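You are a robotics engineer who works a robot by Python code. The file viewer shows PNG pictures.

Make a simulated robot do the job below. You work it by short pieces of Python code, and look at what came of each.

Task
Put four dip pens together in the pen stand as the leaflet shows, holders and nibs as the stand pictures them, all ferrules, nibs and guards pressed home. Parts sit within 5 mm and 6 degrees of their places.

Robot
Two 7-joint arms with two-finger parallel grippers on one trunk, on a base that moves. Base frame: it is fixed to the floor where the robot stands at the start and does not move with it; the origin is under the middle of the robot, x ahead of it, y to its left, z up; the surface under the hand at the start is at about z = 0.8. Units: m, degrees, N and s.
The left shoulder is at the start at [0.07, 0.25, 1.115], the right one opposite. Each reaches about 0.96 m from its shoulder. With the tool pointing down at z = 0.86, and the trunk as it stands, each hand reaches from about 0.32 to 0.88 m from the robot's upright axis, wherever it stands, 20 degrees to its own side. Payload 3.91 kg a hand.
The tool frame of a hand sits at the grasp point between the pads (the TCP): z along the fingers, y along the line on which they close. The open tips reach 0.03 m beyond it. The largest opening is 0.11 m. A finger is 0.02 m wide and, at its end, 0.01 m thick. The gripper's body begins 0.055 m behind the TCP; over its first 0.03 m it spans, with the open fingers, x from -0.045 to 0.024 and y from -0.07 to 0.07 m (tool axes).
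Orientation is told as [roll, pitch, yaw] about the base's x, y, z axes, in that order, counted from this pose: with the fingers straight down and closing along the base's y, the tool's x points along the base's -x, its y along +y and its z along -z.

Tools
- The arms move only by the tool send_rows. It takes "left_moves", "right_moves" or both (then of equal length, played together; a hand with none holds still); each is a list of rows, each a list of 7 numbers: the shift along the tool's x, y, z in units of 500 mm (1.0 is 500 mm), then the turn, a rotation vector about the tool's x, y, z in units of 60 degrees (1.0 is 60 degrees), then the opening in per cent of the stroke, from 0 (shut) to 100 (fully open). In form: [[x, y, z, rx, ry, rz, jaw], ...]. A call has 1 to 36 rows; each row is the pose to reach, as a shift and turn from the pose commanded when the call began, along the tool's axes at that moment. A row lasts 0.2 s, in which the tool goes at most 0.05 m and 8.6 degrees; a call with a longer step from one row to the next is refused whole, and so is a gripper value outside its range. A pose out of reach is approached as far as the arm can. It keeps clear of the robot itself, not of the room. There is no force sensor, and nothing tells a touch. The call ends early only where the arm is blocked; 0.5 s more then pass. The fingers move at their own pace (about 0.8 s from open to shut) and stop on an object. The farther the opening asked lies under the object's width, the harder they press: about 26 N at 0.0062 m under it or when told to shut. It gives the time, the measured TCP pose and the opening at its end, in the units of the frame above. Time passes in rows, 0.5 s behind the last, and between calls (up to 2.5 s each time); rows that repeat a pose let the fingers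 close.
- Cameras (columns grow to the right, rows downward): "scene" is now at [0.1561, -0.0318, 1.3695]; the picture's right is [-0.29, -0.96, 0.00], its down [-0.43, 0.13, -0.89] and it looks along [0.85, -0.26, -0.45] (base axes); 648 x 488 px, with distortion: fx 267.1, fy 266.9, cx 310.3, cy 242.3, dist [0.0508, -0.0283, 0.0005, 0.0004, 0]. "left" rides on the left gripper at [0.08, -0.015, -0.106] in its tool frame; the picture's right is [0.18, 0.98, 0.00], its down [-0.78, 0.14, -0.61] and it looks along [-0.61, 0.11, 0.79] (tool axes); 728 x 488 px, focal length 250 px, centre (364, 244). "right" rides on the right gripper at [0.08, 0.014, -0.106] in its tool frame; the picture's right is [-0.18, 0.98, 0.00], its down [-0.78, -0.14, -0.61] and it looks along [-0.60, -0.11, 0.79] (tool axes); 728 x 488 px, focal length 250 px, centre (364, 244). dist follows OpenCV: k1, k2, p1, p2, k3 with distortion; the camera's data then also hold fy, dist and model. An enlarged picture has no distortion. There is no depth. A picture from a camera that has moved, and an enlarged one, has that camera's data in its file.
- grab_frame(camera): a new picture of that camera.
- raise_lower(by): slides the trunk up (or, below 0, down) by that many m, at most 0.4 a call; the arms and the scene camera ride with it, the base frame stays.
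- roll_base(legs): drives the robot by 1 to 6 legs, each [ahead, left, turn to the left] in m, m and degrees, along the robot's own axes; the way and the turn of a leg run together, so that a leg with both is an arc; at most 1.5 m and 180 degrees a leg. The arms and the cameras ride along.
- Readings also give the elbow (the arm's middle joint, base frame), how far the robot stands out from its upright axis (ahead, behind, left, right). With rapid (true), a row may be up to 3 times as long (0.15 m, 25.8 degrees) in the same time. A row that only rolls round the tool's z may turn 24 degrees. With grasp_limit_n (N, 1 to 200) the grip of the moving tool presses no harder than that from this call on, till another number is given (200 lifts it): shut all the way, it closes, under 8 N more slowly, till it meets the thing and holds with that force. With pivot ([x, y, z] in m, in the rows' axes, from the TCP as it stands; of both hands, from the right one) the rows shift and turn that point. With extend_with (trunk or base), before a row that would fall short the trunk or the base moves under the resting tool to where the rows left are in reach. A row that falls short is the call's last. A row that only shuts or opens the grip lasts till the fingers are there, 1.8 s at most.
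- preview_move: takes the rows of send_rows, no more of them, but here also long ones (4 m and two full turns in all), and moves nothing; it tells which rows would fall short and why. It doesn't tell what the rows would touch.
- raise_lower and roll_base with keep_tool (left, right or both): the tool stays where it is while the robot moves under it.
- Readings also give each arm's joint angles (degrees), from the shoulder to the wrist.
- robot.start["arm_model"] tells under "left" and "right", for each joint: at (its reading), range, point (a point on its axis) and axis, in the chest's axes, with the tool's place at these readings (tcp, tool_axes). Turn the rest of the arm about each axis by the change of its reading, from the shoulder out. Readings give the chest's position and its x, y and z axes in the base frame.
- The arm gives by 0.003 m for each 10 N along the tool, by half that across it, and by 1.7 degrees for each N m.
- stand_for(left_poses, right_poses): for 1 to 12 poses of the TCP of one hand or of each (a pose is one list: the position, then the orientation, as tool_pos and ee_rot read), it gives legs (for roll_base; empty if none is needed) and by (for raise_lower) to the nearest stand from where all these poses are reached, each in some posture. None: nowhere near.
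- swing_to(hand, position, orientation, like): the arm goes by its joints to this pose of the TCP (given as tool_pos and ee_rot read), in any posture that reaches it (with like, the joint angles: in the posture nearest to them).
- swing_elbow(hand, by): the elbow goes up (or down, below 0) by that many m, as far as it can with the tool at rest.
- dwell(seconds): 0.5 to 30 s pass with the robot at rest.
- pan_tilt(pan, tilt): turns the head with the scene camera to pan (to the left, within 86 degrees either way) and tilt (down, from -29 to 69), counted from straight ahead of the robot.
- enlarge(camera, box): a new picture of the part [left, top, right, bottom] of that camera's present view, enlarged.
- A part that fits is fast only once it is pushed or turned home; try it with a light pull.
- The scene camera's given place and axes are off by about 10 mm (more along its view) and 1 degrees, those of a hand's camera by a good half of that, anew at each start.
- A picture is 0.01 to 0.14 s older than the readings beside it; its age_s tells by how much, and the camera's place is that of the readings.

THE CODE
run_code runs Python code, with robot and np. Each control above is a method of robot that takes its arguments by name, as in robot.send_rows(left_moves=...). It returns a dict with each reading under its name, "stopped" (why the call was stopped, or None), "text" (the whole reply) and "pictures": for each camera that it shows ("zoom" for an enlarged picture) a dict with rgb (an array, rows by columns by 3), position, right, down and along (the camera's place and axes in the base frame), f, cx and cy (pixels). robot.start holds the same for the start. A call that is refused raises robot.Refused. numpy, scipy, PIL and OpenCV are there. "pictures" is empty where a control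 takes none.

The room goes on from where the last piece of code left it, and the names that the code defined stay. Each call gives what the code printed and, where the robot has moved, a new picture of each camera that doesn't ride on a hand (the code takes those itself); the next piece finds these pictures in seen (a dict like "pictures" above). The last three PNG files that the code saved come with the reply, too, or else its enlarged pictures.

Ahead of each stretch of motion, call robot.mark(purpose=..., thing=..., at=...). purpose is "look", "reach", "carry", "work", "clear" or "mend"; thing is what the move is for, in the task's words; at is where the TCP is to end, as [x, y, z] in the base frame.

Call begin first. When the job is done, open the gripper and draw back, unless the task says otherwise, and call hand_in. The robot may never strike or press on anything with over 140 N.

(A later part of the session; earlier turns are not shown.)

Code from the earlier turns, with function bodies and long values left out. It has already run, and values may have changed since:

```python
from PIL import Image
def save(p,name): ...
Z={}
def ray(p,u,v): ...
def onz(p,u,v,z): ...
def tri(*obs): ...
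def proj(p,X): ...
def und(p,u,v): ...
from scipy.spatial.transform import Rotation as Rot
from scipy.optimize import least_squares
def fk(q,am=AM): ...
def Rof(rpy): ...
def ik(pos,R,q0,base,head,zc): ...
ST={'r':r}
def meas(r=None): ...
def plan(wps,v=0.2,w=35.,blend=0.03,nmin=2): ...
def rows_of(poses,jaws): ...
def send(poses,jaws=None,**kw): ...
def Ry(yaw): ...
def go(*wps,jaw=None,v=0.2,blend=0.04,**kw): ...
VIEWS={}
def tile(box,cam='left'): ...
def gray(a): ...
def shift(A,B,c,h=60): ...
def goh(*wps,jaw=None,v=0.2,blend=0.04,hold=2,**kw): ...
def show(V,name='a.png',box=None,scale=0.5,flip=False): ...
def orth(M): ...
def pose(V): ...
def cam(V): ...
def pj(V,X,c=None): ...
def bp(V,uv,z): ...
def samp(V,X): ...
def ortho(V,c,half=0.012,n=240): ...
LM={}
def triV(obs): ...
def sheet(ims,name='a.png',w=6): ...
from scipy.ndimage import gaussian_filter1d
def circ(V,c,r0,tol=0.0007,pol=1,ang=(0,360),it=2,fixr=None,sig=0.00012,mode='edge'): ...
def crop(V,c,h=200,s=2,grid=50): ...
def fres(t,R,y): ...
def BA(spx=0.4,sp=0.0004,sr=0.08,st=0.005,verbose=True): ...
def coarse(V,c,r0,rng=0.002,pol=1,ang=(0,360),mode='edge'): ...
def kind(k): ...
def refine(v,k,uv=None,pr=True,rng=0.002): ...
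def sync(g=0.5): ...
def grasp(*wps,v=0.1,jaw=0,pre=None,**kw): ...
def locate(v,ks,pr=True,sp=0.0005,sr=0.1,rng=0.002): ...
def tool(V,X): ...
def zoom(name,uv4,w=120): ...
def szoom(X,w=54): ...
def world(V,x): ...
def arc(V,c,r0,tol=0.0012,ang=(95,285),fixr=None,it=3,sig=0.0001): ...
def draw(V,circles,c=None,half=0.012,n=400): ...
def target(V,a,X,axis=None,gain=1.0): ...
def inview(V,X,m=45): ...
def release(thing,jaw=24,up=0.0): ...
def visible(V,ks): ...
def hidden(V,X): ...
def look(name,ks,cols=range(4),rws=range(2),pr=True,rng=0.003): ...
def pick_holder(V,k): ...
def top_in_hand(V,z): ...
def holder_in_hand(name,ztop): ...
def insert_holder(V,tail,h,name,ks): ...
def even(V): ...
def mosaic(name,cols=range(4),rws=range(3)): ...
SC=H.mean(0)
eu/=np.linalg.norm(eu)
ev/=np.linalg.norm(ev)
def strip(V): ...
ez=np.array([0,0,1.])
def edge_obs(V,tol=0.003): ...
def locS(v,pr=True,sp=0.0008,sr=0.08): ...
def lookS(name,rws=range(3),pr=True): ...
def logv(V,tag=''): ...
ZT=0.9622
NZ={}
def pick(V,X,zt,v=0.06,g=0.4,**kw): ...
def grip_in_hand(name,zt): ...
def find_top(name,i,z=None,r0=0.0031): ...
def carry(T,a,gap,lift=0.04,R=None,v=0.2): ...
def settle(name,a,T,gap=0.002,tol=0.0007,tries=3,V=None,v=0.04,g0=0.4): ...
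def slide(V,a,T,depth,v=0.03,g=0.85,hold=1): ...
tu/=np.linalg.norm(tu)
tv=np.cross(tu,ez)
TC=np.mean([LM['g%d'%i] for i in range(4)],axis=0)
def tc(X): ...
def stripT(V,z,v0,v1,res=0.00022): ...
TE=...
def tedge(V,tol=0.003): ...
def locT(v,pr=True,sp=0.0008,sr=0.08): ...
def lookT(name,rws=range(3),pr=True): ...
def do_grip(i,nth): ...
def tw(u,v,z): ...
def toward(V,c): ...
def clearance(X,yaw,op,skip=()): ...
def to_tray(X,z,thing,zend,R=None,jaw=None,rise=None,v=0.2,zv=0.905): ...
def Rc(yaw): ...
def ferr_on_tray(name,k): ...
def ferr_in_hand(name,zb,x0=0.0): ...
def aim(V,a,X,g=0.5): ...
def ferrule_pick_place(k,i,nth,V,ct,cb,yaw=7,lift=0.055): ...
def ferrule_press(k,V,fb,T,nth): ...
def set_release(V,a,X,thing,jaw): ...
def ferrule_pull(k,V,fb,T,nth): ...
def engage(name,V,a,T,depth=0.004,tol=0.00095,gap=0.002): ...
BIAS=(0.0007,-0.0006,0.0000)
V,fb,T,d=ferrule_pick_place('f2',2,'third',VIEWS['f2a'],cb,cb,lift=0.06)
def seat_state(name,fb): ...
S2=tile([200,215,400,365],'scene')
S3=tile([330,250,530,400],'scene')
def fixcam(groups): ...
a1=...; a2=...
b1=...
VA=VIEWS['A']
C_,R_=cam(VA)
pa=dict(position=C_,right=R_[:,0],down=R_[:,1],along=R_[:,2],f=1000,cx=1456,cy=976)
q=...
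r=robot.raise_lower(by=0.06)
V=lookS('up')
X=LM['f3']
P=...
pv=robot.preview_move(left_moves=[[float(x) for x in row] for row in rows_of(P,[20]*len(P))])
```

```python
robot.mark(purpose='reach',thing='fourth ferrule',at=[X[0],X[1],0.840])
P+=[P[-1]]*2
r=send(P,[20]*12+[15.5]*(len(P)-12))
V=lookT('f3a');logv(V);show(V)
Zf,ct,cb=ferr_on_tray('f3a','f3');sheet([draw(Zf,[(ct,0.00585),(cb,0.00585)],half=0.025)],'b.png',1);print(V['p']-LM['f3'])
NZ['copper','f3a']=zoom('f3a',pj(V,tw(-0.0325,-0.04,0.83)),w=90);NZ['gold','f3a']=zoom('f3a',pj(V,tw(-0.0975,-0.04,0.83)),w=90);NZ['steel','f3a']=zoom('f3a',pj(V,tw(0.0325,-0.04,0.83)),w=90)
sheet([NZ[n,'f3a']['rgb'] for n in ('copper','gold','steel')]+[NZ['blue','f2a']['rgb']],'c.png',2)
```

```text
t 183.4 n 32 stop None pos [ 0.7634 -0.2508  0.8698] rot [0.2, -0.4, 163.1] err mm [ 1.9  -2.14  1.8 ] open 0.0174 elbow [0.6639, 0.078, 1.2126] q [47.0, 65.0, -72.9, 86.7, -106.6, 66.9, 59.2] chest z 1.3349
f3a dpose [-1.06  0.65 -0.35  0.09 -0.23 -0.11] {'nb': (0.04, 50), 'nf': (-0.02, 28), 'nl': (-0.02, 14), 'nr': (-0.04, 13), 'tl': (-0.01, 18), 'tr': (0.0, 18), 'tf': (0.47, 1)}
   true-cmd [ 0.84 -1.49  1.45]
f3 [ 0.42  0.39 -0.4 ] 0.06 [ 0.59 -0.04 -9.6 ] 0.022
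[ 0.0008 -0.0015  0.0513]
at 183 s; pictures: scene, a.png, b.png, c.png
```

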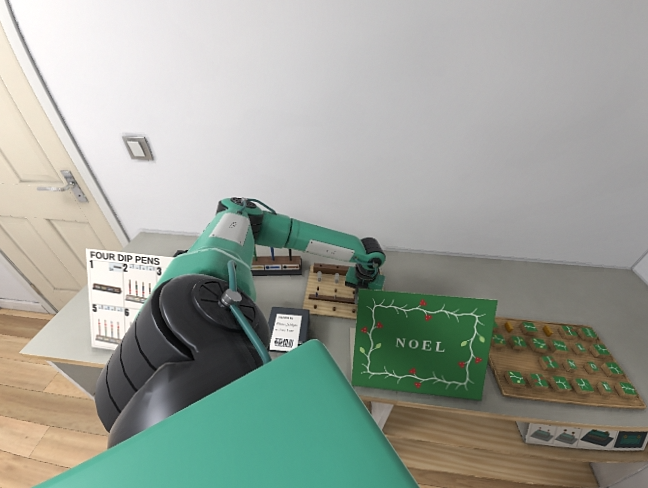

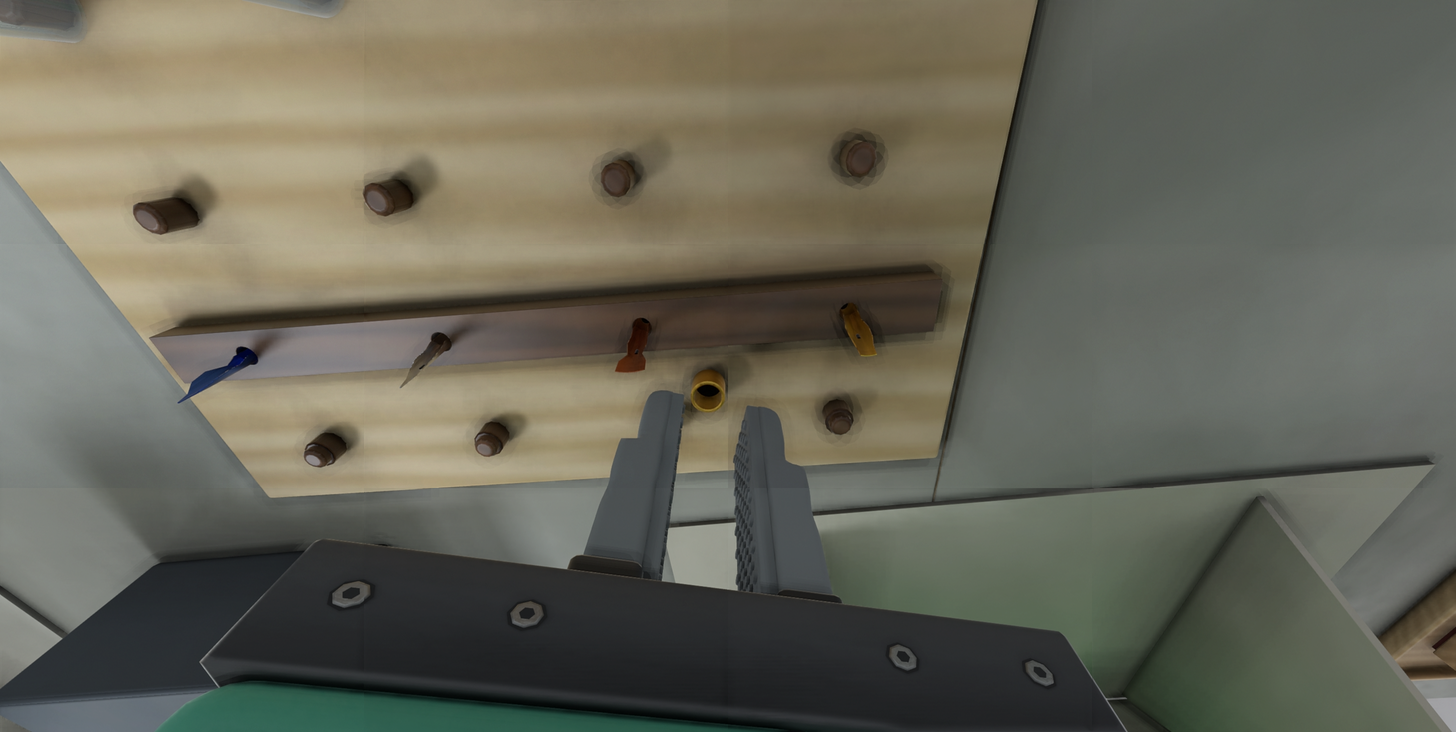

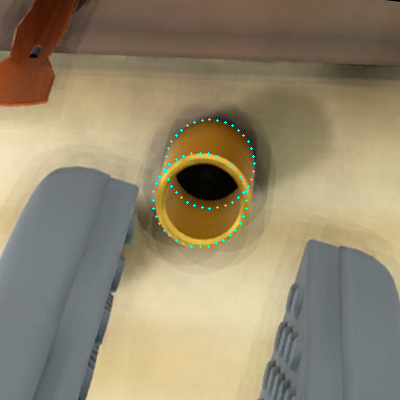

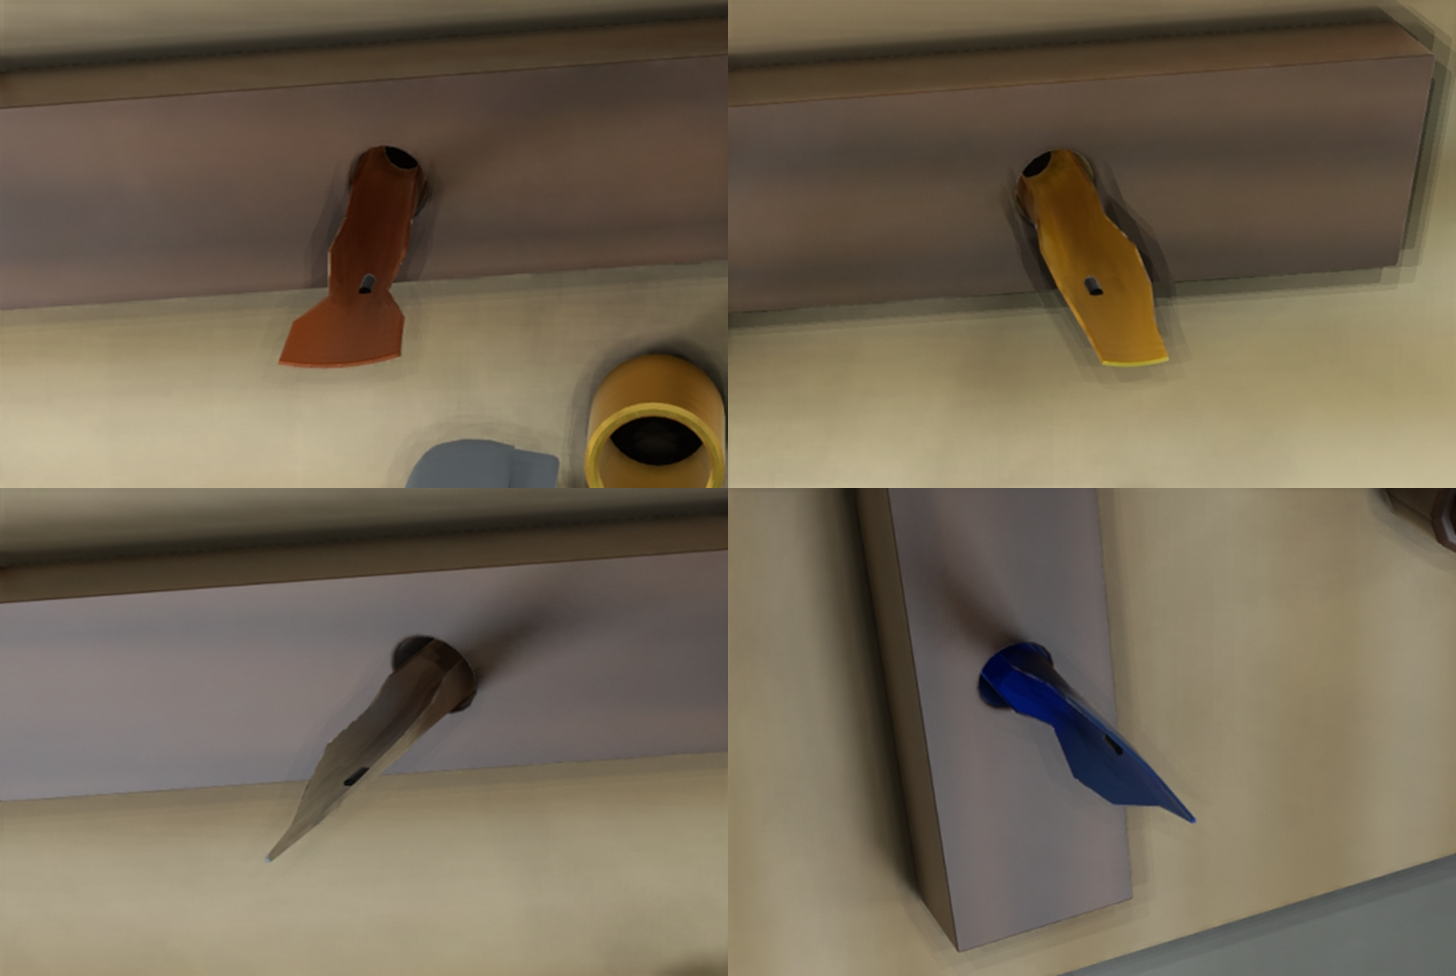

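```python
Xf=np.array([0.7618,-0.2487,0.8182])
a=aim(V,[0,0,0.0222],Xf,g=0.4)
r=goh((a[0]+[0,0,0.016],a[1]),a,v=0.035,blend=0.01,hold=0)
V=lookT('f3a2');logv(V);xf=tool(V,[Xf[0],Xf[1],0.8086]);print(xf*1000)
assert 0.030<xf[2]<0.034 and abs(xf[1])<0.0025
r=send([(ST['cp'],ST['cR'])],[0])
V=lookT('f3b');logv(V);xf=tool(V,[Xf[0],Xf[1],0.8086]);print(xf*1000)
top,bot,Zf,im=ferr_in_hand('f3b',xf[2],xf[0]);save(Zf,'a.png')
```

```text
t 185.1 n 6 stop None pos [ 0.763  -0.2476  0.8406] rot [0.2, -0.4, 163.1] err mm [1.88 0.15 0.78] open 0.0174 elbow [0.6598, 0.0704, 1.2003] q [45.1, 63.1, -73.4, 83.6, -107.4, 64.2, 58.4] chest z 1.3349
f3a2 dpose [-0.77 -0.31  0.33  0.11 -0.18 -0.1 ] {'nb': (0.01, 50), 'nf': (-0.01, 38), 'nr': (-0.02, 14), 'tl': (-0.03, 8), 'tr': (0.05, 15), 'tf': (0.62, 0)}
   true-cmd [ 1.1  -0.16  1.11]
[-0.0316  0.8541 32.3279]
t 186.0 n 1 stop None pos [ 0.7625 -0.2473  0.8404] rot [-0.1, 0.1, 163.0] err mm [1.38 0.45 0.58] open 0.0103 elbow [0.6598, 0.0704, 1.2003] q [45.1, 63.2, -73.5, 84.0, -108.0, 64.1, 59.0] chest z 1.3349
f3b dpose [-0.9  -0.7  -0.27  0.17 -0.22 -0.05] {'nb': (-0.0, 50), 'nf': (-0.03, 37), 'nr': (-0.05, 14), 'tl': (-0.05, 8), 'tr': (0.03, 16), 'tf': (0.29, 6)}
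   true-cmd [ 0.47 -0.25  0.31]
[ 0.2544  0.7918 31.5275]
ferrule top [-0.28 -0.04 22.33] 0.019 bottom [ 0.28 -0.04 31.53] 0.005
at 186 s; pictures: scene, a.png
```

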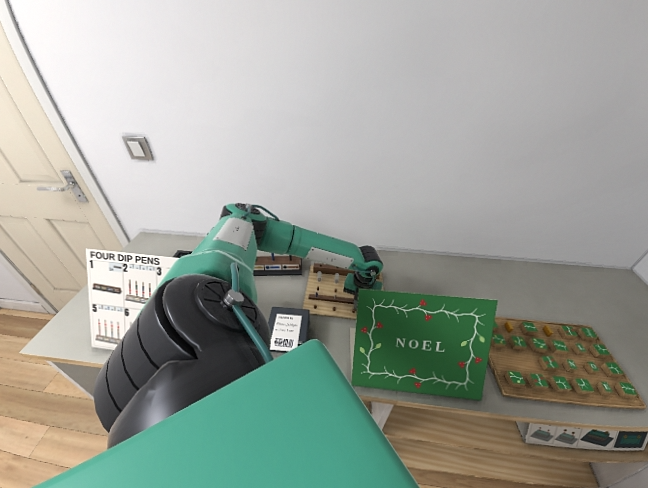

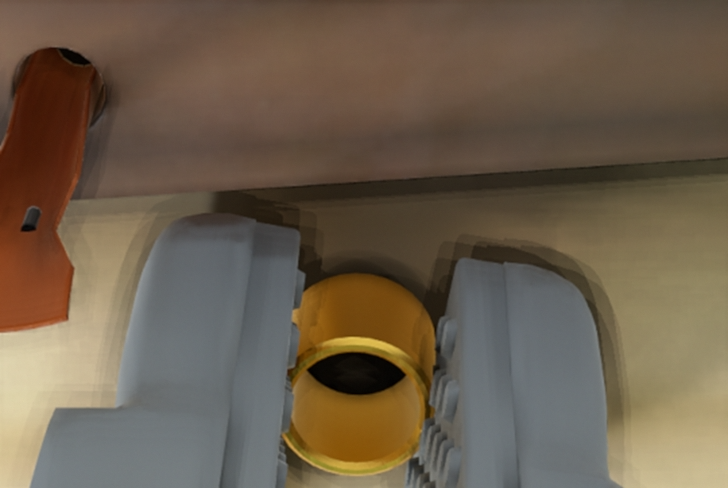

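```python
show(VIEWS['up'],'a.png')
V=VIEWS['J'];print('table back edge',bp(V,(200,730),0.8),bp(V,(1000,935),0.8))
V=VIEWS['B2'];print(bp(V,(600,860),0.8),bp(V,(1800,1150),0.8))
def stripS(V,z,res=0.00022):
    su=np.arange(0.16,-0.16,-res);sv=np.arange(0.048,-0.048,-res)
    return np.clip(samp(V,np.array([SC[0],SC[1],z])+sv[:,None,None]*ev+su[None,:,None]*eu)*1.5,0,255).astype(np.uint8)
Image.fromarray(np.vstack([stripS(VIEWS[v],0.810) for v in ('J','up')])).save('b.png')
```

```text
table back edge [ 1.0858 -0.4748  0.8   ] [ 1.099 -0.228  0.8  ]
[ 1.089 -0.189  0.8  ] [1.1124 0.3342 0.8   ]
at 186 s; pictures: a.png, b.png
```

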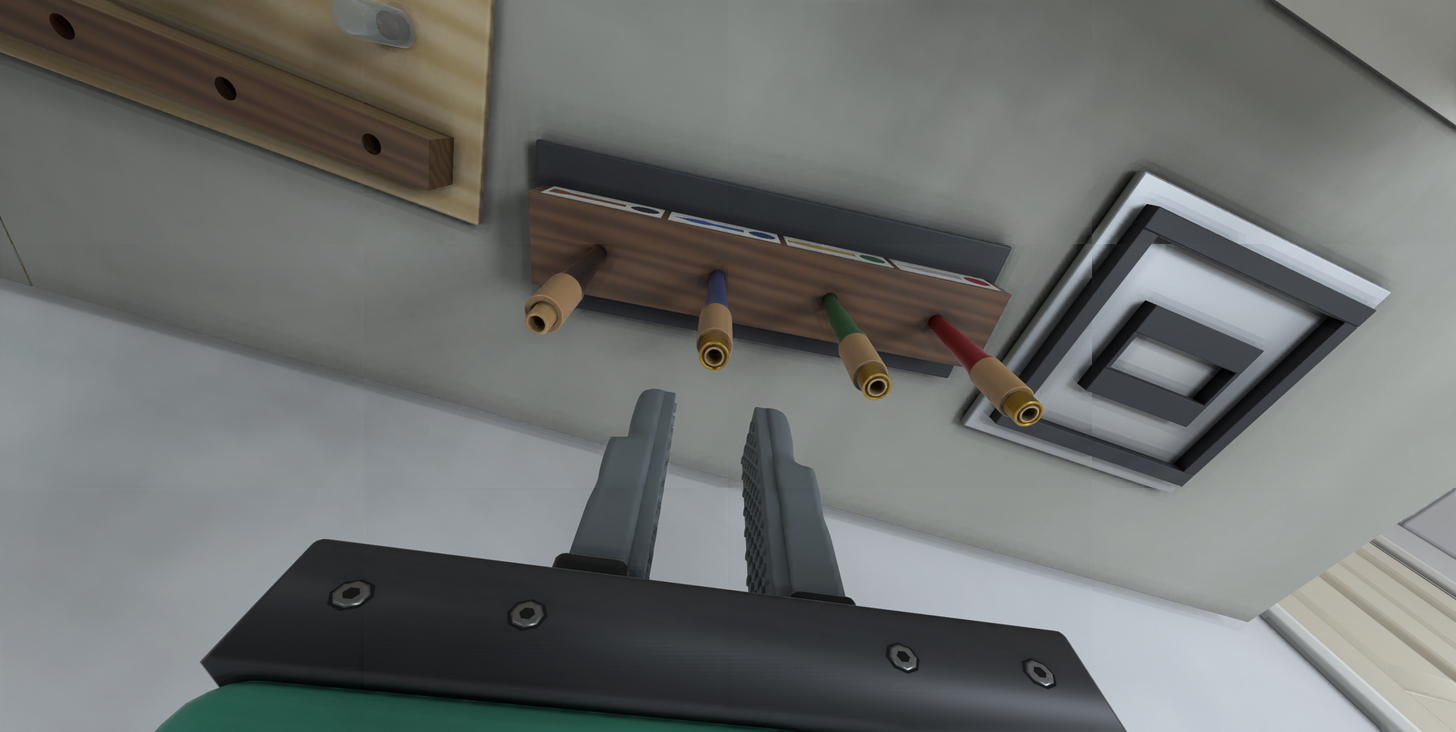

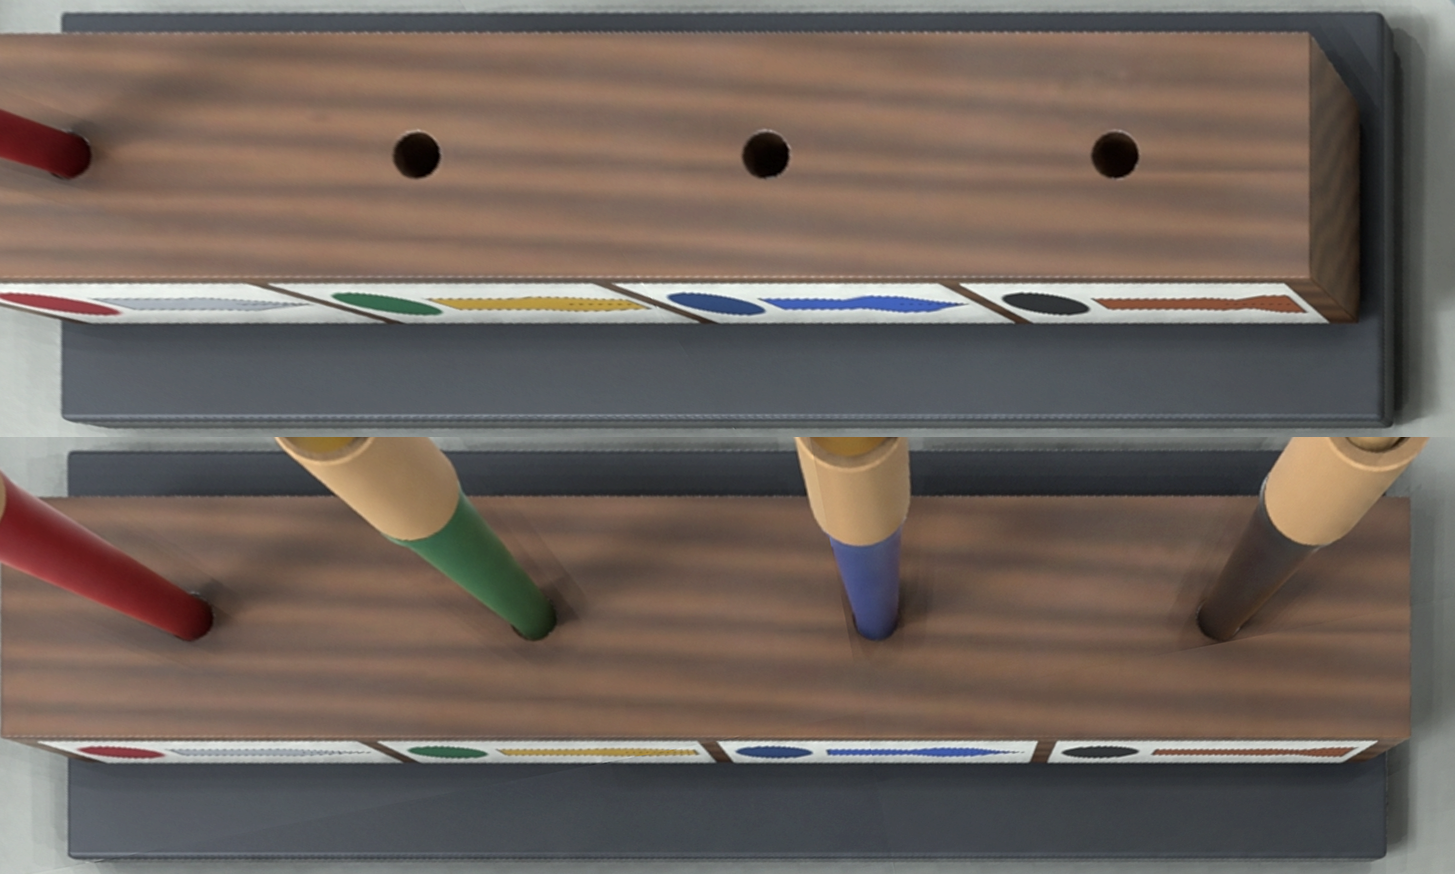

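```python
zb=xf[2];fb=bot+[0,0,0.0003];T=LM['T3']
robot.mark(purpose='carry',thing='fourth ferrule onto the black holder',at=[T[0],T[1],0.982])
p=ST['cp'].copy();R=Rc(97);e=T+[0,0,0.022]-R@fb-np.array(BIAS)
P=plan([(p+[0,0,0.055],ST['cR']),((0.85,-0.11,1.015),Rc(125)),((e[0]-0.005,e[1]-0.008,e[2]+0.012),R),(e,R)],v=0.18,w=38,blend=0.02)
r=send(P+[P[-1]]*2)
V=mosaic('f3c');show(V)
```

```text
t 190.4 n 18 stop None pos [0.9448 0.0136 1.017 ] rot [0.1, -0.2, 97.4] err mm [ 2.73 -0.67  0.97] open 0.0103 elbow [0.6345, 0.1903, 1.3154] q [47.5, 87.6, -65.6, 67.7, -84.5, 72.7, -49.8] chest z 1.3338
at 190 s; pictures: scene, a.png
```

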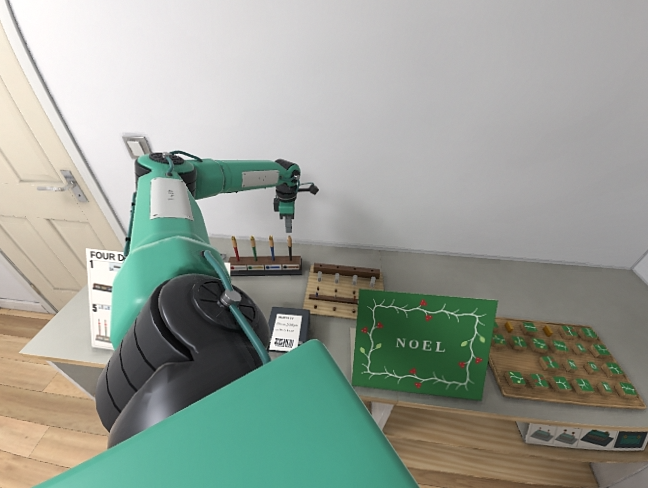

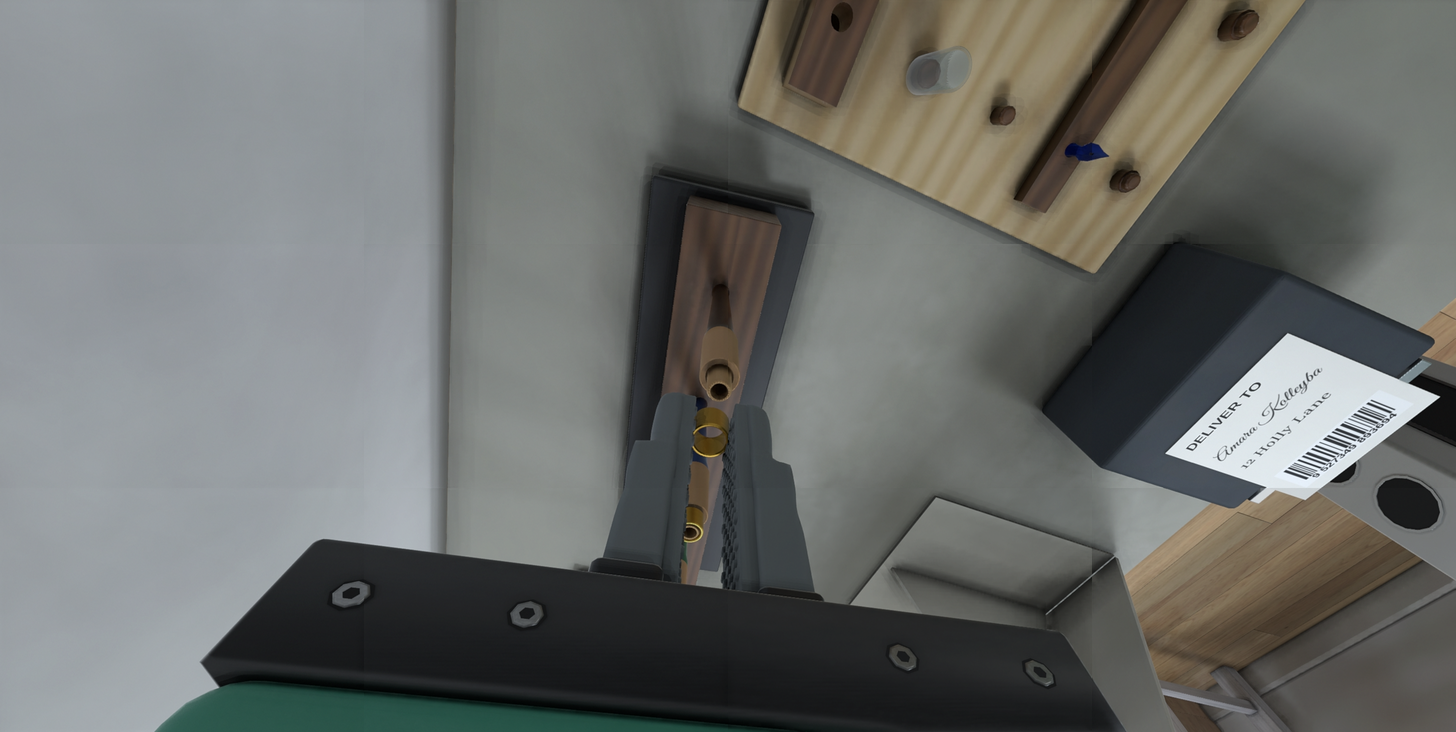

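```python
E2={'back':dict(n=ev,t=eu,d=0.02382,rng=(-0.135,0.135),z=SC[2],pol='red',N=70),
    'front':dict(n=-ev,t=eu,d=0.02382,rng=(-0.135,0.135),z=SC[2],pol='red',N=70),
    'left':dict(n=eu,t=ev,d=0.1394,rng=(-0.021,0.021),z=SC[2],pol='any',N=24),
    'right':dict(n=-eu,t=ev,d=0.13957,rng=(-0.021,0.021),z=SC[2],pol='any',N=24),
    'pb':dict(n=ev,t=eu,d=0.0450,rng=(-0.14,0.14),z=0.8095,pol='white',N=70),
    'pf':dict(n=-ev,t=eu,d=0.0450,rng=(-0.14,0.14),z=0.8095,pol='white',N=70)}
SC0=np.array([SC[0],SC[1],0])
def sedge(V,tol,keys):
    out={};C,R=cam(V)
    for k in keys:
        E=E2[k];ts=np.linspace(*E['rng'],E['N']);step=4e-5;ds=np.arange(-tol-0.0008,tol+0.0008,step)
        X0=SC0+E['z']*ez+E['d']*E['n']+ts[:,None]*E['t']
        ok=np.array([(x-C)@R[:,2]>0.03 and inview(V,x,20) and not hidden(V,x) for x in X0])
        if ok.sum()<4: continue
        X0=X0[ok];I=np.mean([samp(V,X0[:,None,:]+ds[None,:,None]*E['n']+o*E['t']) for o in (-0.0008,-0.0004,0,0.0004,0.0008)],axis=0)
        if E['pol']=='white': G=gaussian_filter1d(I.mean(-1),4,axis=1,order=1)
        elif E['pol']=='red': G=-gaussian_filter1d(I[...,0]-I[...,2],5,axis=1,order=1)
        else: G=np.linalg.norm(gaussian_filter1d(I,5,axis=1,order=1),axis=2)+2*np.clip(-gaussian_filter1d(I[...,0]-I[...,2],5,axis=1,order=1),0,None)
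        j=np.argmax(np.where(np.abs(ds)<=tol,G,-1e9),1)
        out[k]=(pj(V,X0+ds[j][:,None]*E['n']),ds[j])
    return out
def loc2(v,keys,tray=False,pts=(),pr=True,sp=0.0008,sr=0.1,r0=(0,0,0)):
    V=VIEWS[v];V['p'],V['R']=V['tp'].copy(),V['tR'].copy();x=np.zeros(6);r0=np.array(r0,float)
    for tol in (0.003,0.0008):
        o=sedge(V,tol,keys);ot=tedge(V,tol) if tray else {}
        def f(x):
            V['p'],V['R']=V['tp']+x[:3]*1e-3,Rot.from_rotvec(np.radians(x[3:])).as_matrix()@V['tR']
            res=[x[:3]*1e-3/sp,(x[3:]-r0)/sr]
            for k,(uv,_) in o.items(): E=E2[k];res.append(((bp(V,uv,E['z'])-SC0)@E['n']-E['d'])/0.0002)
            for k,(uv,_) in ot.items(): E=TE[k];res.append(((bp(V,uv,E['z'])-TC)@E['n']-E['d'])/0.0003)
            for X,uv in pts: res.append((bp(V,uv,X[2])-X)[:2]/0.0001)
            return np.concatenate(res)
        def rho(z):
            r=np.vstack([np.log1p(z),1/(1+z),-1/(1+z)**2]);r[0,:6]=z[:6];r[1,:6]=1;r[2,:6]=0;return r
        x=least_squares(f,x,loss='soft_l1').x if tol>0.001 else x
        s=least_squares(f,x,loss=rho);x=s.x;f(x)
    if pr:
        i=6;d={}
        for k,(uv,_) in list(o.items())+list(ot.items()): e=s.fun[i:i+len(uv)]*0.2;i+=len(uv);d[k]=(float(np.median(e).round(2)),int((np.abs(e)<0.25).sum()))
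        print(v,'dpose',x.round(2),d,(s.fun[i:]*0.1).round(2))
    return V
V=loc2('f3c',['back','front','right'],tray=True);logv(V)
print({k:(np.median(d)*1000,np.std(d)*1000,len(d)) for k,(u,d) in sedge(V,0.0015,['pb','pf']).items()})
print('T3 before',LM['T3'])
top,bot,Zf,im=ferr_in_hand('f3c',zb,bot[0]);fb=bot+[0,0,0.0003]
Tn,Zt,im2=find_top('f3c',3)
Vu=VIEWS['up'];c=coarse(Vu,LM['T3'],0.0031,rng=0.002);c,rr,e=circ(Vu,c,0.0031,tol=0.0003);print('T3 from up',c,rr,'tri',triV([(Vu,pj(Vu,c)),(Zt,pj(Zt,Tn))]))
print('bottom-T',(world(V,fb)-Tn)*1000);sheet([im,im2],'a.png',2)
```

```text
f3c dpose [-0.19  0.52 -1.37 -0.09 -0.06 -0.06] {'back': (0.04, 22), 'front': (0.07, 26), 'right': (0.12, 12), 'nb': (0.3, 2), 'nl': (-0.01, 10), 'tl': (0.01, 30), 'tf': (0.09, 17)} []
   true-cmd [ 2.55 -0.16 -0.4 ]
{'pb': (np.float64(0.6600000000000078), np.float64(0.19121538065571017), 34), 'pf': (np.float64(-0.059999999999994086), np.float64(0.021973625933978058), 26)}
T3 before [0.9428 0.0134 0.9622]
ferrule top [ 0.33  0.21 22.33] 0.054 bottom [ 0.3  -0.08 31.53] 0.022
T3 [0.9424 0.0128 0.9622] lean [-0.33 -0.71] r 3.1 0.021
T3 from up [0.9426 0.0135 0.9622] 0.0030656018984775582 tri [0.9425 0.0133 0.9618]
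bottom-T [ 2.3198  1.0509 21.6039]
at 190 s; pictures: a.png
```

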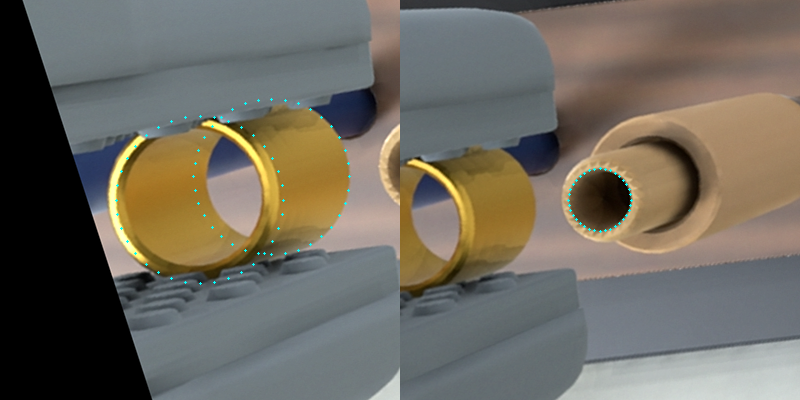

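```python
T3=np.array([0.94265,0.01345,ZT]);uv3=pj(V,Tn)
c=coarse(Vu,LM['T2'],0.0031,rng=0.002);T2,rr,e=circ(Vu,c,0.0031,tol=0.0003);print('T2',T2,rr,e)
for k in ('T1','T0'):
    c=coarse(Vu,LM[k],0.0031,rng=0.002);c,rr,e=circ(Vu,c,0.0031,tol=0.0003);print(k,c,LM[k],rr,e)
c=coarse(V,T2,0.0031,rng=0.003);c2,rr,e=circ(V,c,0.0031,tol=0.0003);print('T2 here',c2,rr,e);uv2=pj(V,c2)
V=loc2('f3c',['back','front','right'],tray=False,pts=[(T3,uv3),(T2,uv2)]);logv(V)
V=loc2('f3c',['back','front','right'],tray=False,pts=[(T3,uv3)]);logv(V)
V=loc2('f3c',['back','front','right'],tray=True,pts=[(T3,uv3),(T2,uv2)]);logv(V)
print({k:(np.median(d)*1000,np.std(d)*1000,len(d)) for k,(u,d) in sedge(V,0.0015,['pb','pf']).items()})
print('bottom-T',(world(V,fb)-T3)*1000)
Sz=szoom(T3+[0,0.004,-0.01],44);save(Sz,'b.png');sheet([draw(V,[(c2,rr)])],'a.png',1)
```

```text
T2 [0.9347 0.0807 0.9622] 0.003072765390554282 0.02081333019049694
T1 [0.927  0.1479 0.9622] [0.9264 0.1481 0.9622] 0.0030720455699011634 0.020260236259003722
T0 [0.9185 0.2154 0.9622] [0.9187 0.2159 0.9622] 0.003077808483879665 0.019236771093012868
T2 here [0.9344 0.0796 0.9622] 0.0030293340687442233 0.025952367850803005
f3c dpose [ 0.15  0.64 -1.62 -0.04  0.06 -0.04] {'back': (0.03, 22), 'front': (0.02, 26), 'right': (0.05, 13)} [-0.02 -0.57 -0.02 -1.01]
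   true-cmd [ 2.88 -0.03 -0.64]
f3c dpose [ 0.11  0.61 -1.67 -0.02  0.05 -0.04] {'back': (0.03, 22), 'front': (0.02, 26), 'right': (0.08, 13)} [-0.03 -0.61]
   true-cmd [ 2.85 -0.06 -0.7 ]
f3c dpose [ 0.03  0.64 -1.67 -0.11  0.01 -0.04] {'back': (0.04, 22), 'front': (0.03, 26), 'right': (0.27, 11), 'nb': (0.33, 0), 'nl': (-0.0, 10), 'tl': (0.02, 30), 'tf': (0.11, 17)} [-0.08 -0.66 -0.06 -1.2 ]
   true-cmd [ 2.77 -0.04 -0.69]
{'pb': (np.float64(0.5400000000000075), np.float64(0.18503530010172978), 34), 'pf': (np.float64(-0.059999999999994086), np.float64(0.018967427701443055), 26)}
bottom-T [ 2.2211  0.5381 21.3062]
at 190 s; pictures: b.png, a.png
```

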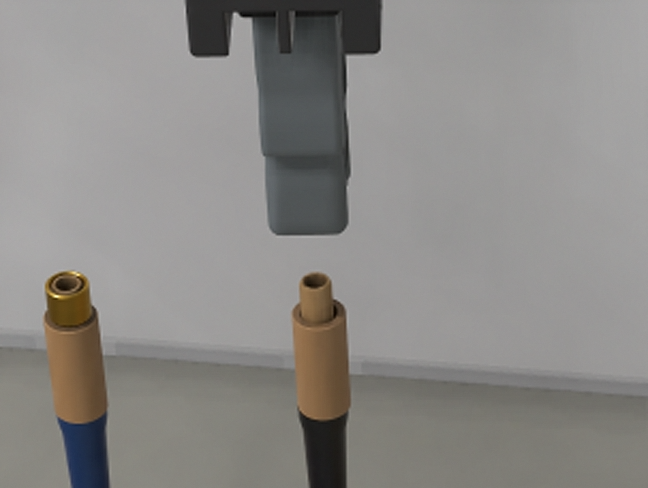

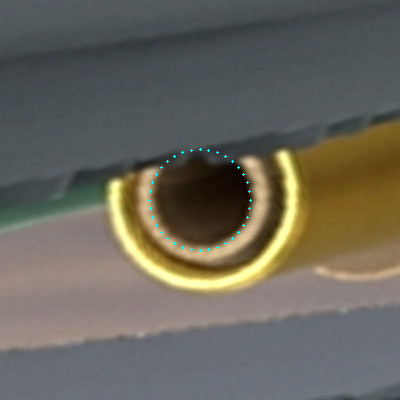

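```python
V=VIEWS['f3c'];o=sedge(V,0.001,['back','front','right','pb','pf'])
def f(x):
    V['p'],V['R']=V['tp']+x[:3]*1e-3,Rot.from_rotvec(np.radians(x[3:6])).as_matrix()@V['tR']
    res=[x[:3]/0.7,x[3:6]/0.1,[x[6]/0.15,x[7]/0.15,x[8]/0.15]]
    for X,uv in [(T3,uv3),(T2,uv2)]: res.append((bp(V,uv,X[2])-X)[:2]/0.00012)
    for k,dd in (('back',x[6]),('front',x[7]),('right',x[8])):
        E=E2[k];e=((bp(V,o[k][0],E['z'])-SC0)@E['n']-E['d'])*1000-dd;res.append(e[np.abs(e-np.median(e))<0.25]/0.2 if False else np.clip(e,np.median(e)-0.2,np.median(e)+0.2)/0.2)
    return np.concatenate(res)
s=least_squares(f,np.r_[0,0.5,-1,np.zeros(6)]);f(s.x);print(s.x.round(2),s.fun[9:13]*0.12)
for k in o:
    E=E2[k];e=((bp(V,o[k][0],E['z'])-SC0)@E['n']-E['d']);print(k,np.median(e)*1000,np.median(np.abs(e-np.median(e)))*1000);E['d']+=np.median(e)
V=loc2('f3c',['back','front','right','pf'],pts=[(T3,uv3)]);logv(V)
print('bottom-T',(world(V,fb)-T3)*1000)
Image.new('RGB',(8,8)).save('a.png')
```

```text
[ 0.36  0.59 -0.35 -0.07  0.08 -0.03  0.2   0.08 -0.03] [-0.0091 -0.0529 -0.0758  0.0044]
back 0.21736414303590024 0.01929316117713943
front 0.08519285415092837 0.021707353200721424
right 0.04082757035679674 0.04018497760159556
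pb 0.7806658432233348 0.03988373439848397
pf 0.08317901487248439 0.011592407402893912
f3c dpose [ 0.31  0.52 -0.19 -0.08  0.05 -0.03] {'back': (0.0, 22), 'front': (-0.0, 27), 'right': (-0.14, 12), 'pf': (-0.01, 26)} [-0.06 -0.05]
   true-cmd [ 3.04 -0.16  0.78]
bottom-T [ 2.4762  0.4353 22.7814]
at 190 s; pictures: a.png
```

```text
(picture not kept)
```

```python
KEYS=['back','front','right','left','pf','pb']
def lookS(name,rws=range(3),pr=True):
    V=mosaic(name,range(4),rws)
    if abs(ST['r']['left_ee_rot'][2]-97)<25: return loc2(name,KEYS,pr=pr)
    return locS(name,pr=pr)
BIAS=(0.0018,-0.0004,0.0002)
T=LM['T3']=T3;LM['T2']=T2
V,d=engage('f3',V,fb,T,tol=0.0008)
save(zoom('f3e',(1425,790),w=90),'a.png')
if d[2]<-0.0025:
    V=ferrule_press('f3',V,fb,T,'fourth')
```

```text
t 191.8 n 5 stop None pos [0.9412 0.0134 0.9958] rot [0.2, -0.1, 96.8] err mm [ 0.86 -0.58  0.2 ] open 0.0103 elbow [0.6343, 0.1865, 1.3107] q [45.8, 86.8, -66.5, 67.4, -83.8, 70.1, -50.2] chest z 1.3338
   true-cmd [ 1.27 -1.25  0.37]
   offset [-1.03 -0.99  1.94]
t 192.5 n 2 stop None pos [0.9414 0.0129 0.9964] rot [0.2, -0.1, 96.8] err mm [ 0.25 -1.73  0.68] open 0.0103 elbow [0.6343, 0.1865, 1.3107] q [45.9, 86.8, -66.4, 67.2, -83.8, 70.2, -50.3] chest z 1.3338
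   true-cmd [ 1.11 -1.6   0.76]
   offset [-0.38 -0.67  2.46]
t 193.7 n 5 stop None pos [0.9439 0.0134 0.9905] rot [0.2, -0.1, 96.8] err mm [ 2.71 -1.3   0.95] open 0.0103 elbow [0.6374, 0.1853, 1.311] q [45.5, 86.3, -66.6, 66.6, -83.7, 69.6, -50.6] chest z 1.3338
f3e dpose [-1.05 -0.25 -0.33 -0.02 -0.01  0.11] {'back': (0.02, 19), 'front': (-0.01, 19), 'right': (-0.02, 18), 'pf': (0.01, 23), 'pb': (-0.01, 29)} []
   true-cmd [ 1.66 -1.55  0.62]
bottom-T [ 0.2  -0.56 -3.86]
t 195.1 n 6 stop None pos [0.9413 0.013  0.9835] rot [-0.1, 0.0, 96.9] err mm [ 0.37 -1.8   7.72] open 0.0103 elbow [0.6365, 0.1853, 1.3052] q [44.7, 85.7, -66.8, 65.9, -83.5, 68.5, -50.8] chest z 1.3349
f3f dpose [ 0.67 -0.23 -0.27 -0.03 -0.03  0.09] {'back': (0.0, 18), 'front': (-0.0, 18), 'right': (-0.02, 19), 'pf': (0.01, 22), 'pb': (-0.0, 23)} []
   true-cmd [ 1.04 -2.03  7.45]
bottom-T [ -0.4964  -0.9806 -10.7985]
slip in fingers mm 0.01 | tenon top above ferrule top mm 1.03 y -0.24 r 3.16 0.026
at 195 s; pictures: scene, a.png, b.png, c.png
```

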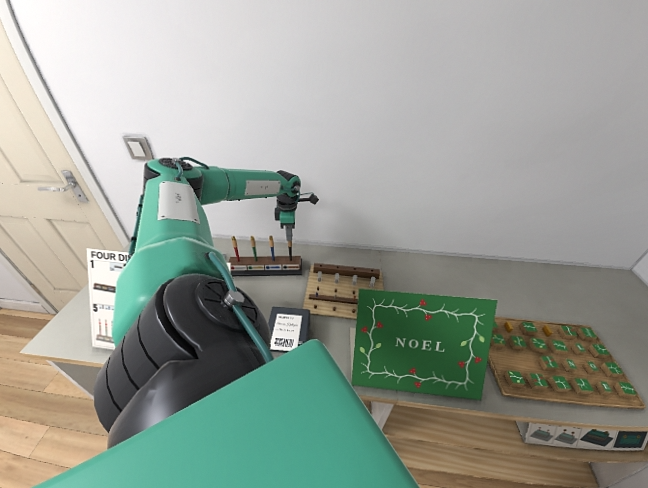

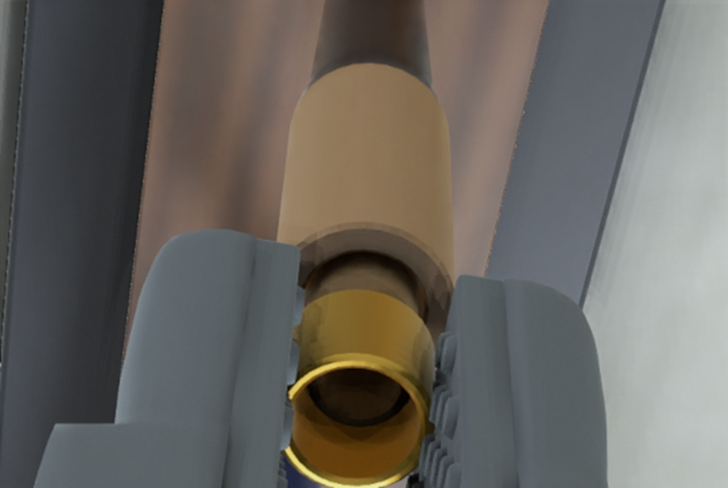

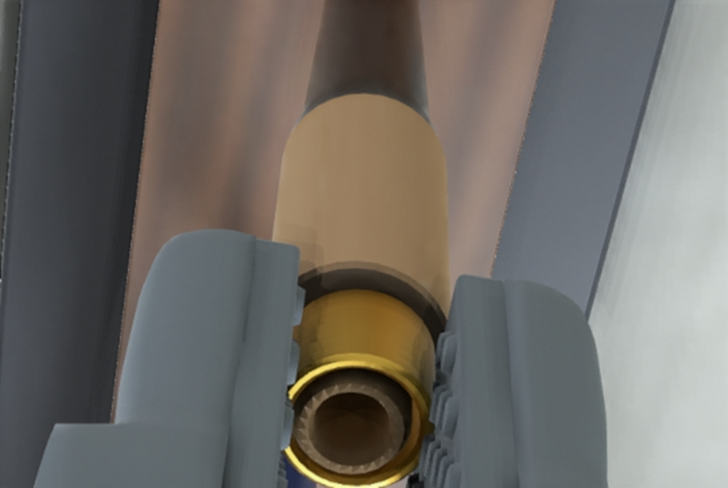

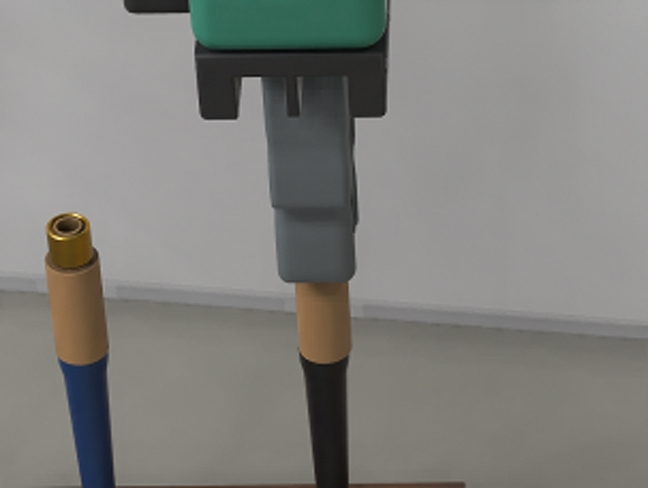

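```python
BIAS=(0.0014,-0.0011,0.0003)
robot.mark(purpose='work',thing='light pull on the fourth ferrule',at=[T[0],T[1],0.985])
r=goh(aim(V,fb,T+[0,0,-0.0078],g=0.0),v=0.025,hold=0)
V=lookS('f3g');logv(V);print('bottom-T',(world(V,fb)-T)*1000)
Zf,_,_=seat_state('f3g',fb);save(Zf,'a.png');save(szoom(T+[0,0.004,-0.03],40),'b.png')
# nib geometry from the views at hand
V3=VIEWS['f3a'];V2=VIEWS['g2a'];V1=VIEWS['g1b'];V4=VIEWS['g3b']
def front(V,u,half=0.012,n=300,vv=-0.04):
    s=np.linspace(half,-half,n);z=np.linspace(0.846,0.814,400)
    X=TC+(u+s)[None,:,None]*tu+vv*tv+z[:,None,None]*ez
    return np.clip(samp(V,X)*1.5,0,255).astype(np.uint8)
sheet([front(NZ['blue','f2a'],0.0975),front(NZ['steel','f2a'],0.0325),front(NZ['steel','f3a'],0.0325),front(NZ['copper','f3a'],-0.0325),front(NZ['gold','f3a'],-0.0975)],'c.png',5)
```

```text
t 196.1 n 3 stop None pos [0.9422 0.0123 0.986 ] rot [0.2, 0.0, 97.0] err mm [ 1.13 -2.55  0.07] open 0.0103 elbow [0.6353, 0.1868, 1.3095] q [44.9, 86.1, -66.6, 66.4, -83.5, 69.1, -50.7] chest z 1.3341
f3g dpose [ 0.38  1.49  0.04  0.04 -0.03 -0.07] {'back': (-0.02, 18), 'front': (-0.02, 18), 'right': (-0.0, 19), 'pf': (0.0, 23), 'pb': (-0.0, 24)} []
   true-cmd [ 1.51 -1.06  0.12]
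bottom-T [-0.0554  0.0632 -7.9836]
slip in fingers mm -0.01 | tenon top above ferrule top mm 0.72 y -0.0 r 3.14 0.02
at 196 s; pictures: scene, a.png, b.png, c.png
```

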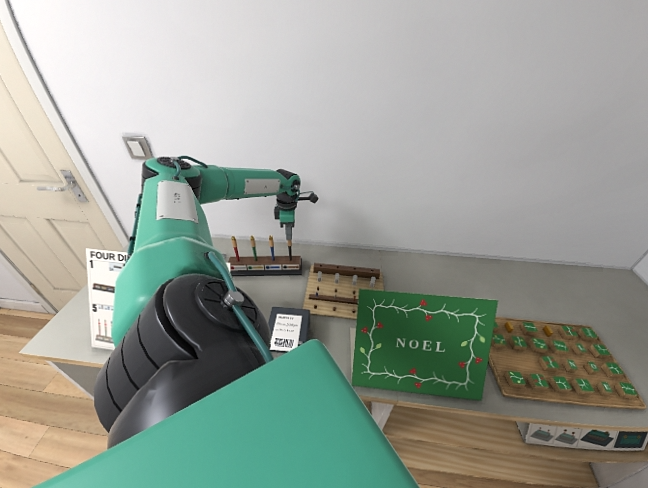

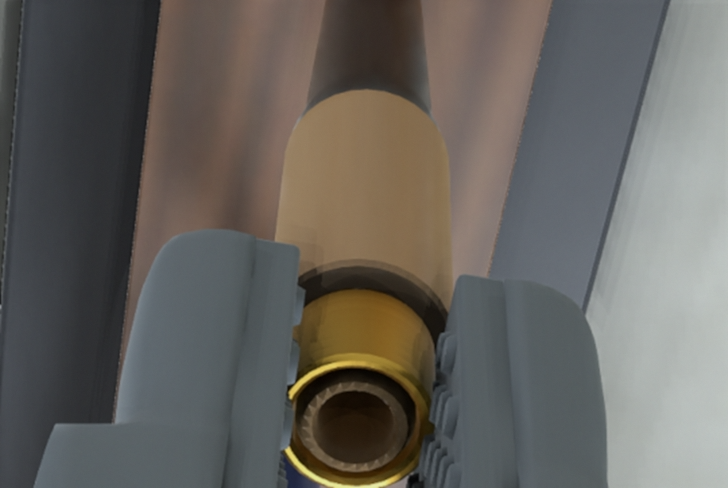

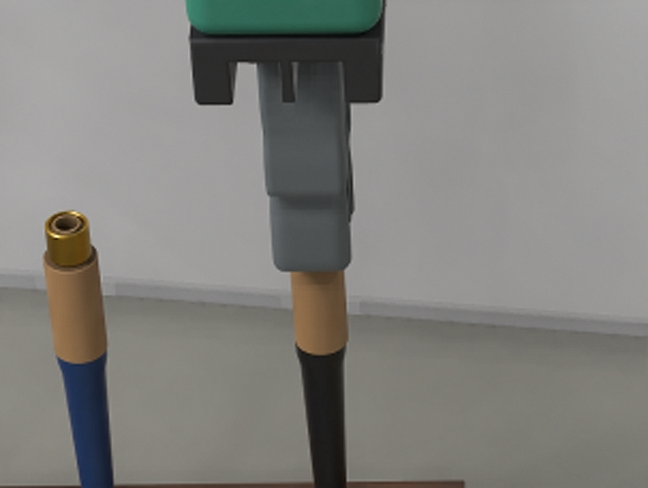

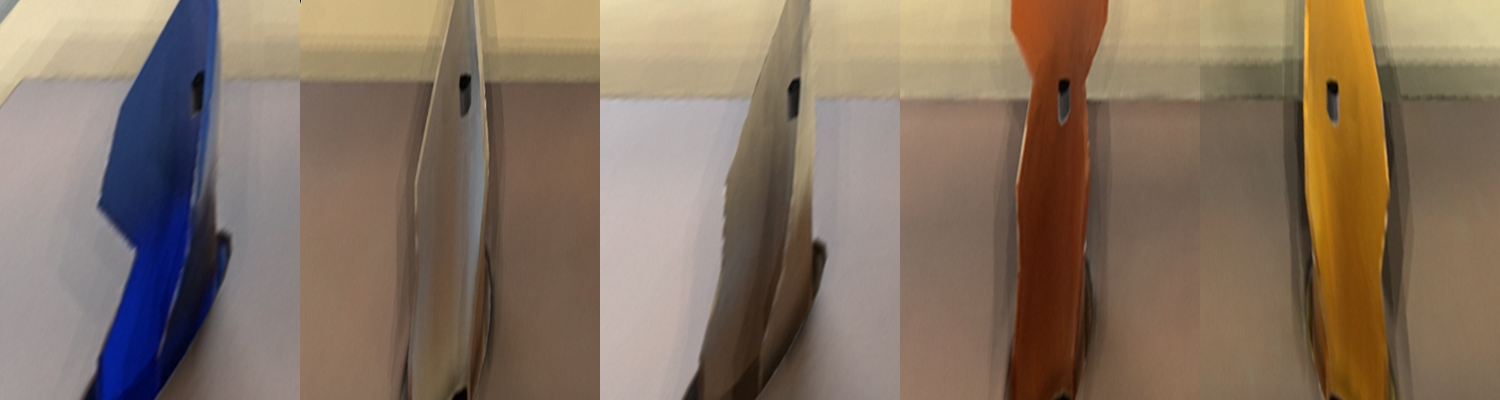

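```python
def T3D(*o):
    X=triV([(V,uv) for V,uv in o]);return (tc(X)*1000).round(2),[round(float(np.linalg.norm(pj(V,X)-uv)),1) for V,uv in o]
print('steel tip',T3D((NZ['steel','X'],(284,268)),(NZ['steel','f3a'],(268,371))))
print('steel vent',T3D((NZ['steel','X'],(349,239)),(NZ['steel','f3a'],(357,289))))
print('blue tip',T3D((NZ['blue','X'],(390,300)),(NZ['blue','f2a'],(466,333))))
print('blue vent',T3D((NZ['blue','X'],(379,246)),(NZ['blue','f2a'],(386,256))))
print('copper R corner',T3D((NZ['copper','X'],(127,196)),(NZ['copper','f3a'],(401,354))))
print('copper L corner',T3D((NZ['copper','X'],(298,255)),(NZ['copper','f3a'],(279,363))))
print('copper vent',T3D((NZ['copper','X'],(378,217)),(NZ['copper','f3a'],(367,284))))
def nibcrop(v,u,h=130):
    V=VIEWS[v];return crop(V,pj(V,tw(u,-0.04,0.832)),h,s=1.4,grid=50)
sheet([nibcrop('C',0.0325),nibcrop('C',-0.0325),nibcrop('g1a',-0.0325),nibcrop('g3a',-0.0975),nibcrop('g2a',-0.0975),nibcrop('f1a',0.0975),nibcrop('g1a',0.0325),nibcrop('g2a',-0.0325)],'a.png',4)
```

```text
steel tip (array([ 32.47, -42.44, 845.86]), [0.5, 0.5])
steel vent (array([ 32.57, -42.38, 832.53]), [3.4, 3.0])
blue tip (array([ 97.57, -42.42, 846.03]), [1.7, 1.6])
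blue vent (array([ 97.68, -42.41, 832.34]), [2.4, 2.2])
copper R corner (array([-36.68, -41.97, 845.87]), [0.3, 0.2])
copper L corner (array([-28.29, -41.98, 845.85]), [1.0, 0.5])
copper vent (array([-32.57, -42.31, 832.58]), [6.1, 3.5])
at 196 s; pictures: a.png
```

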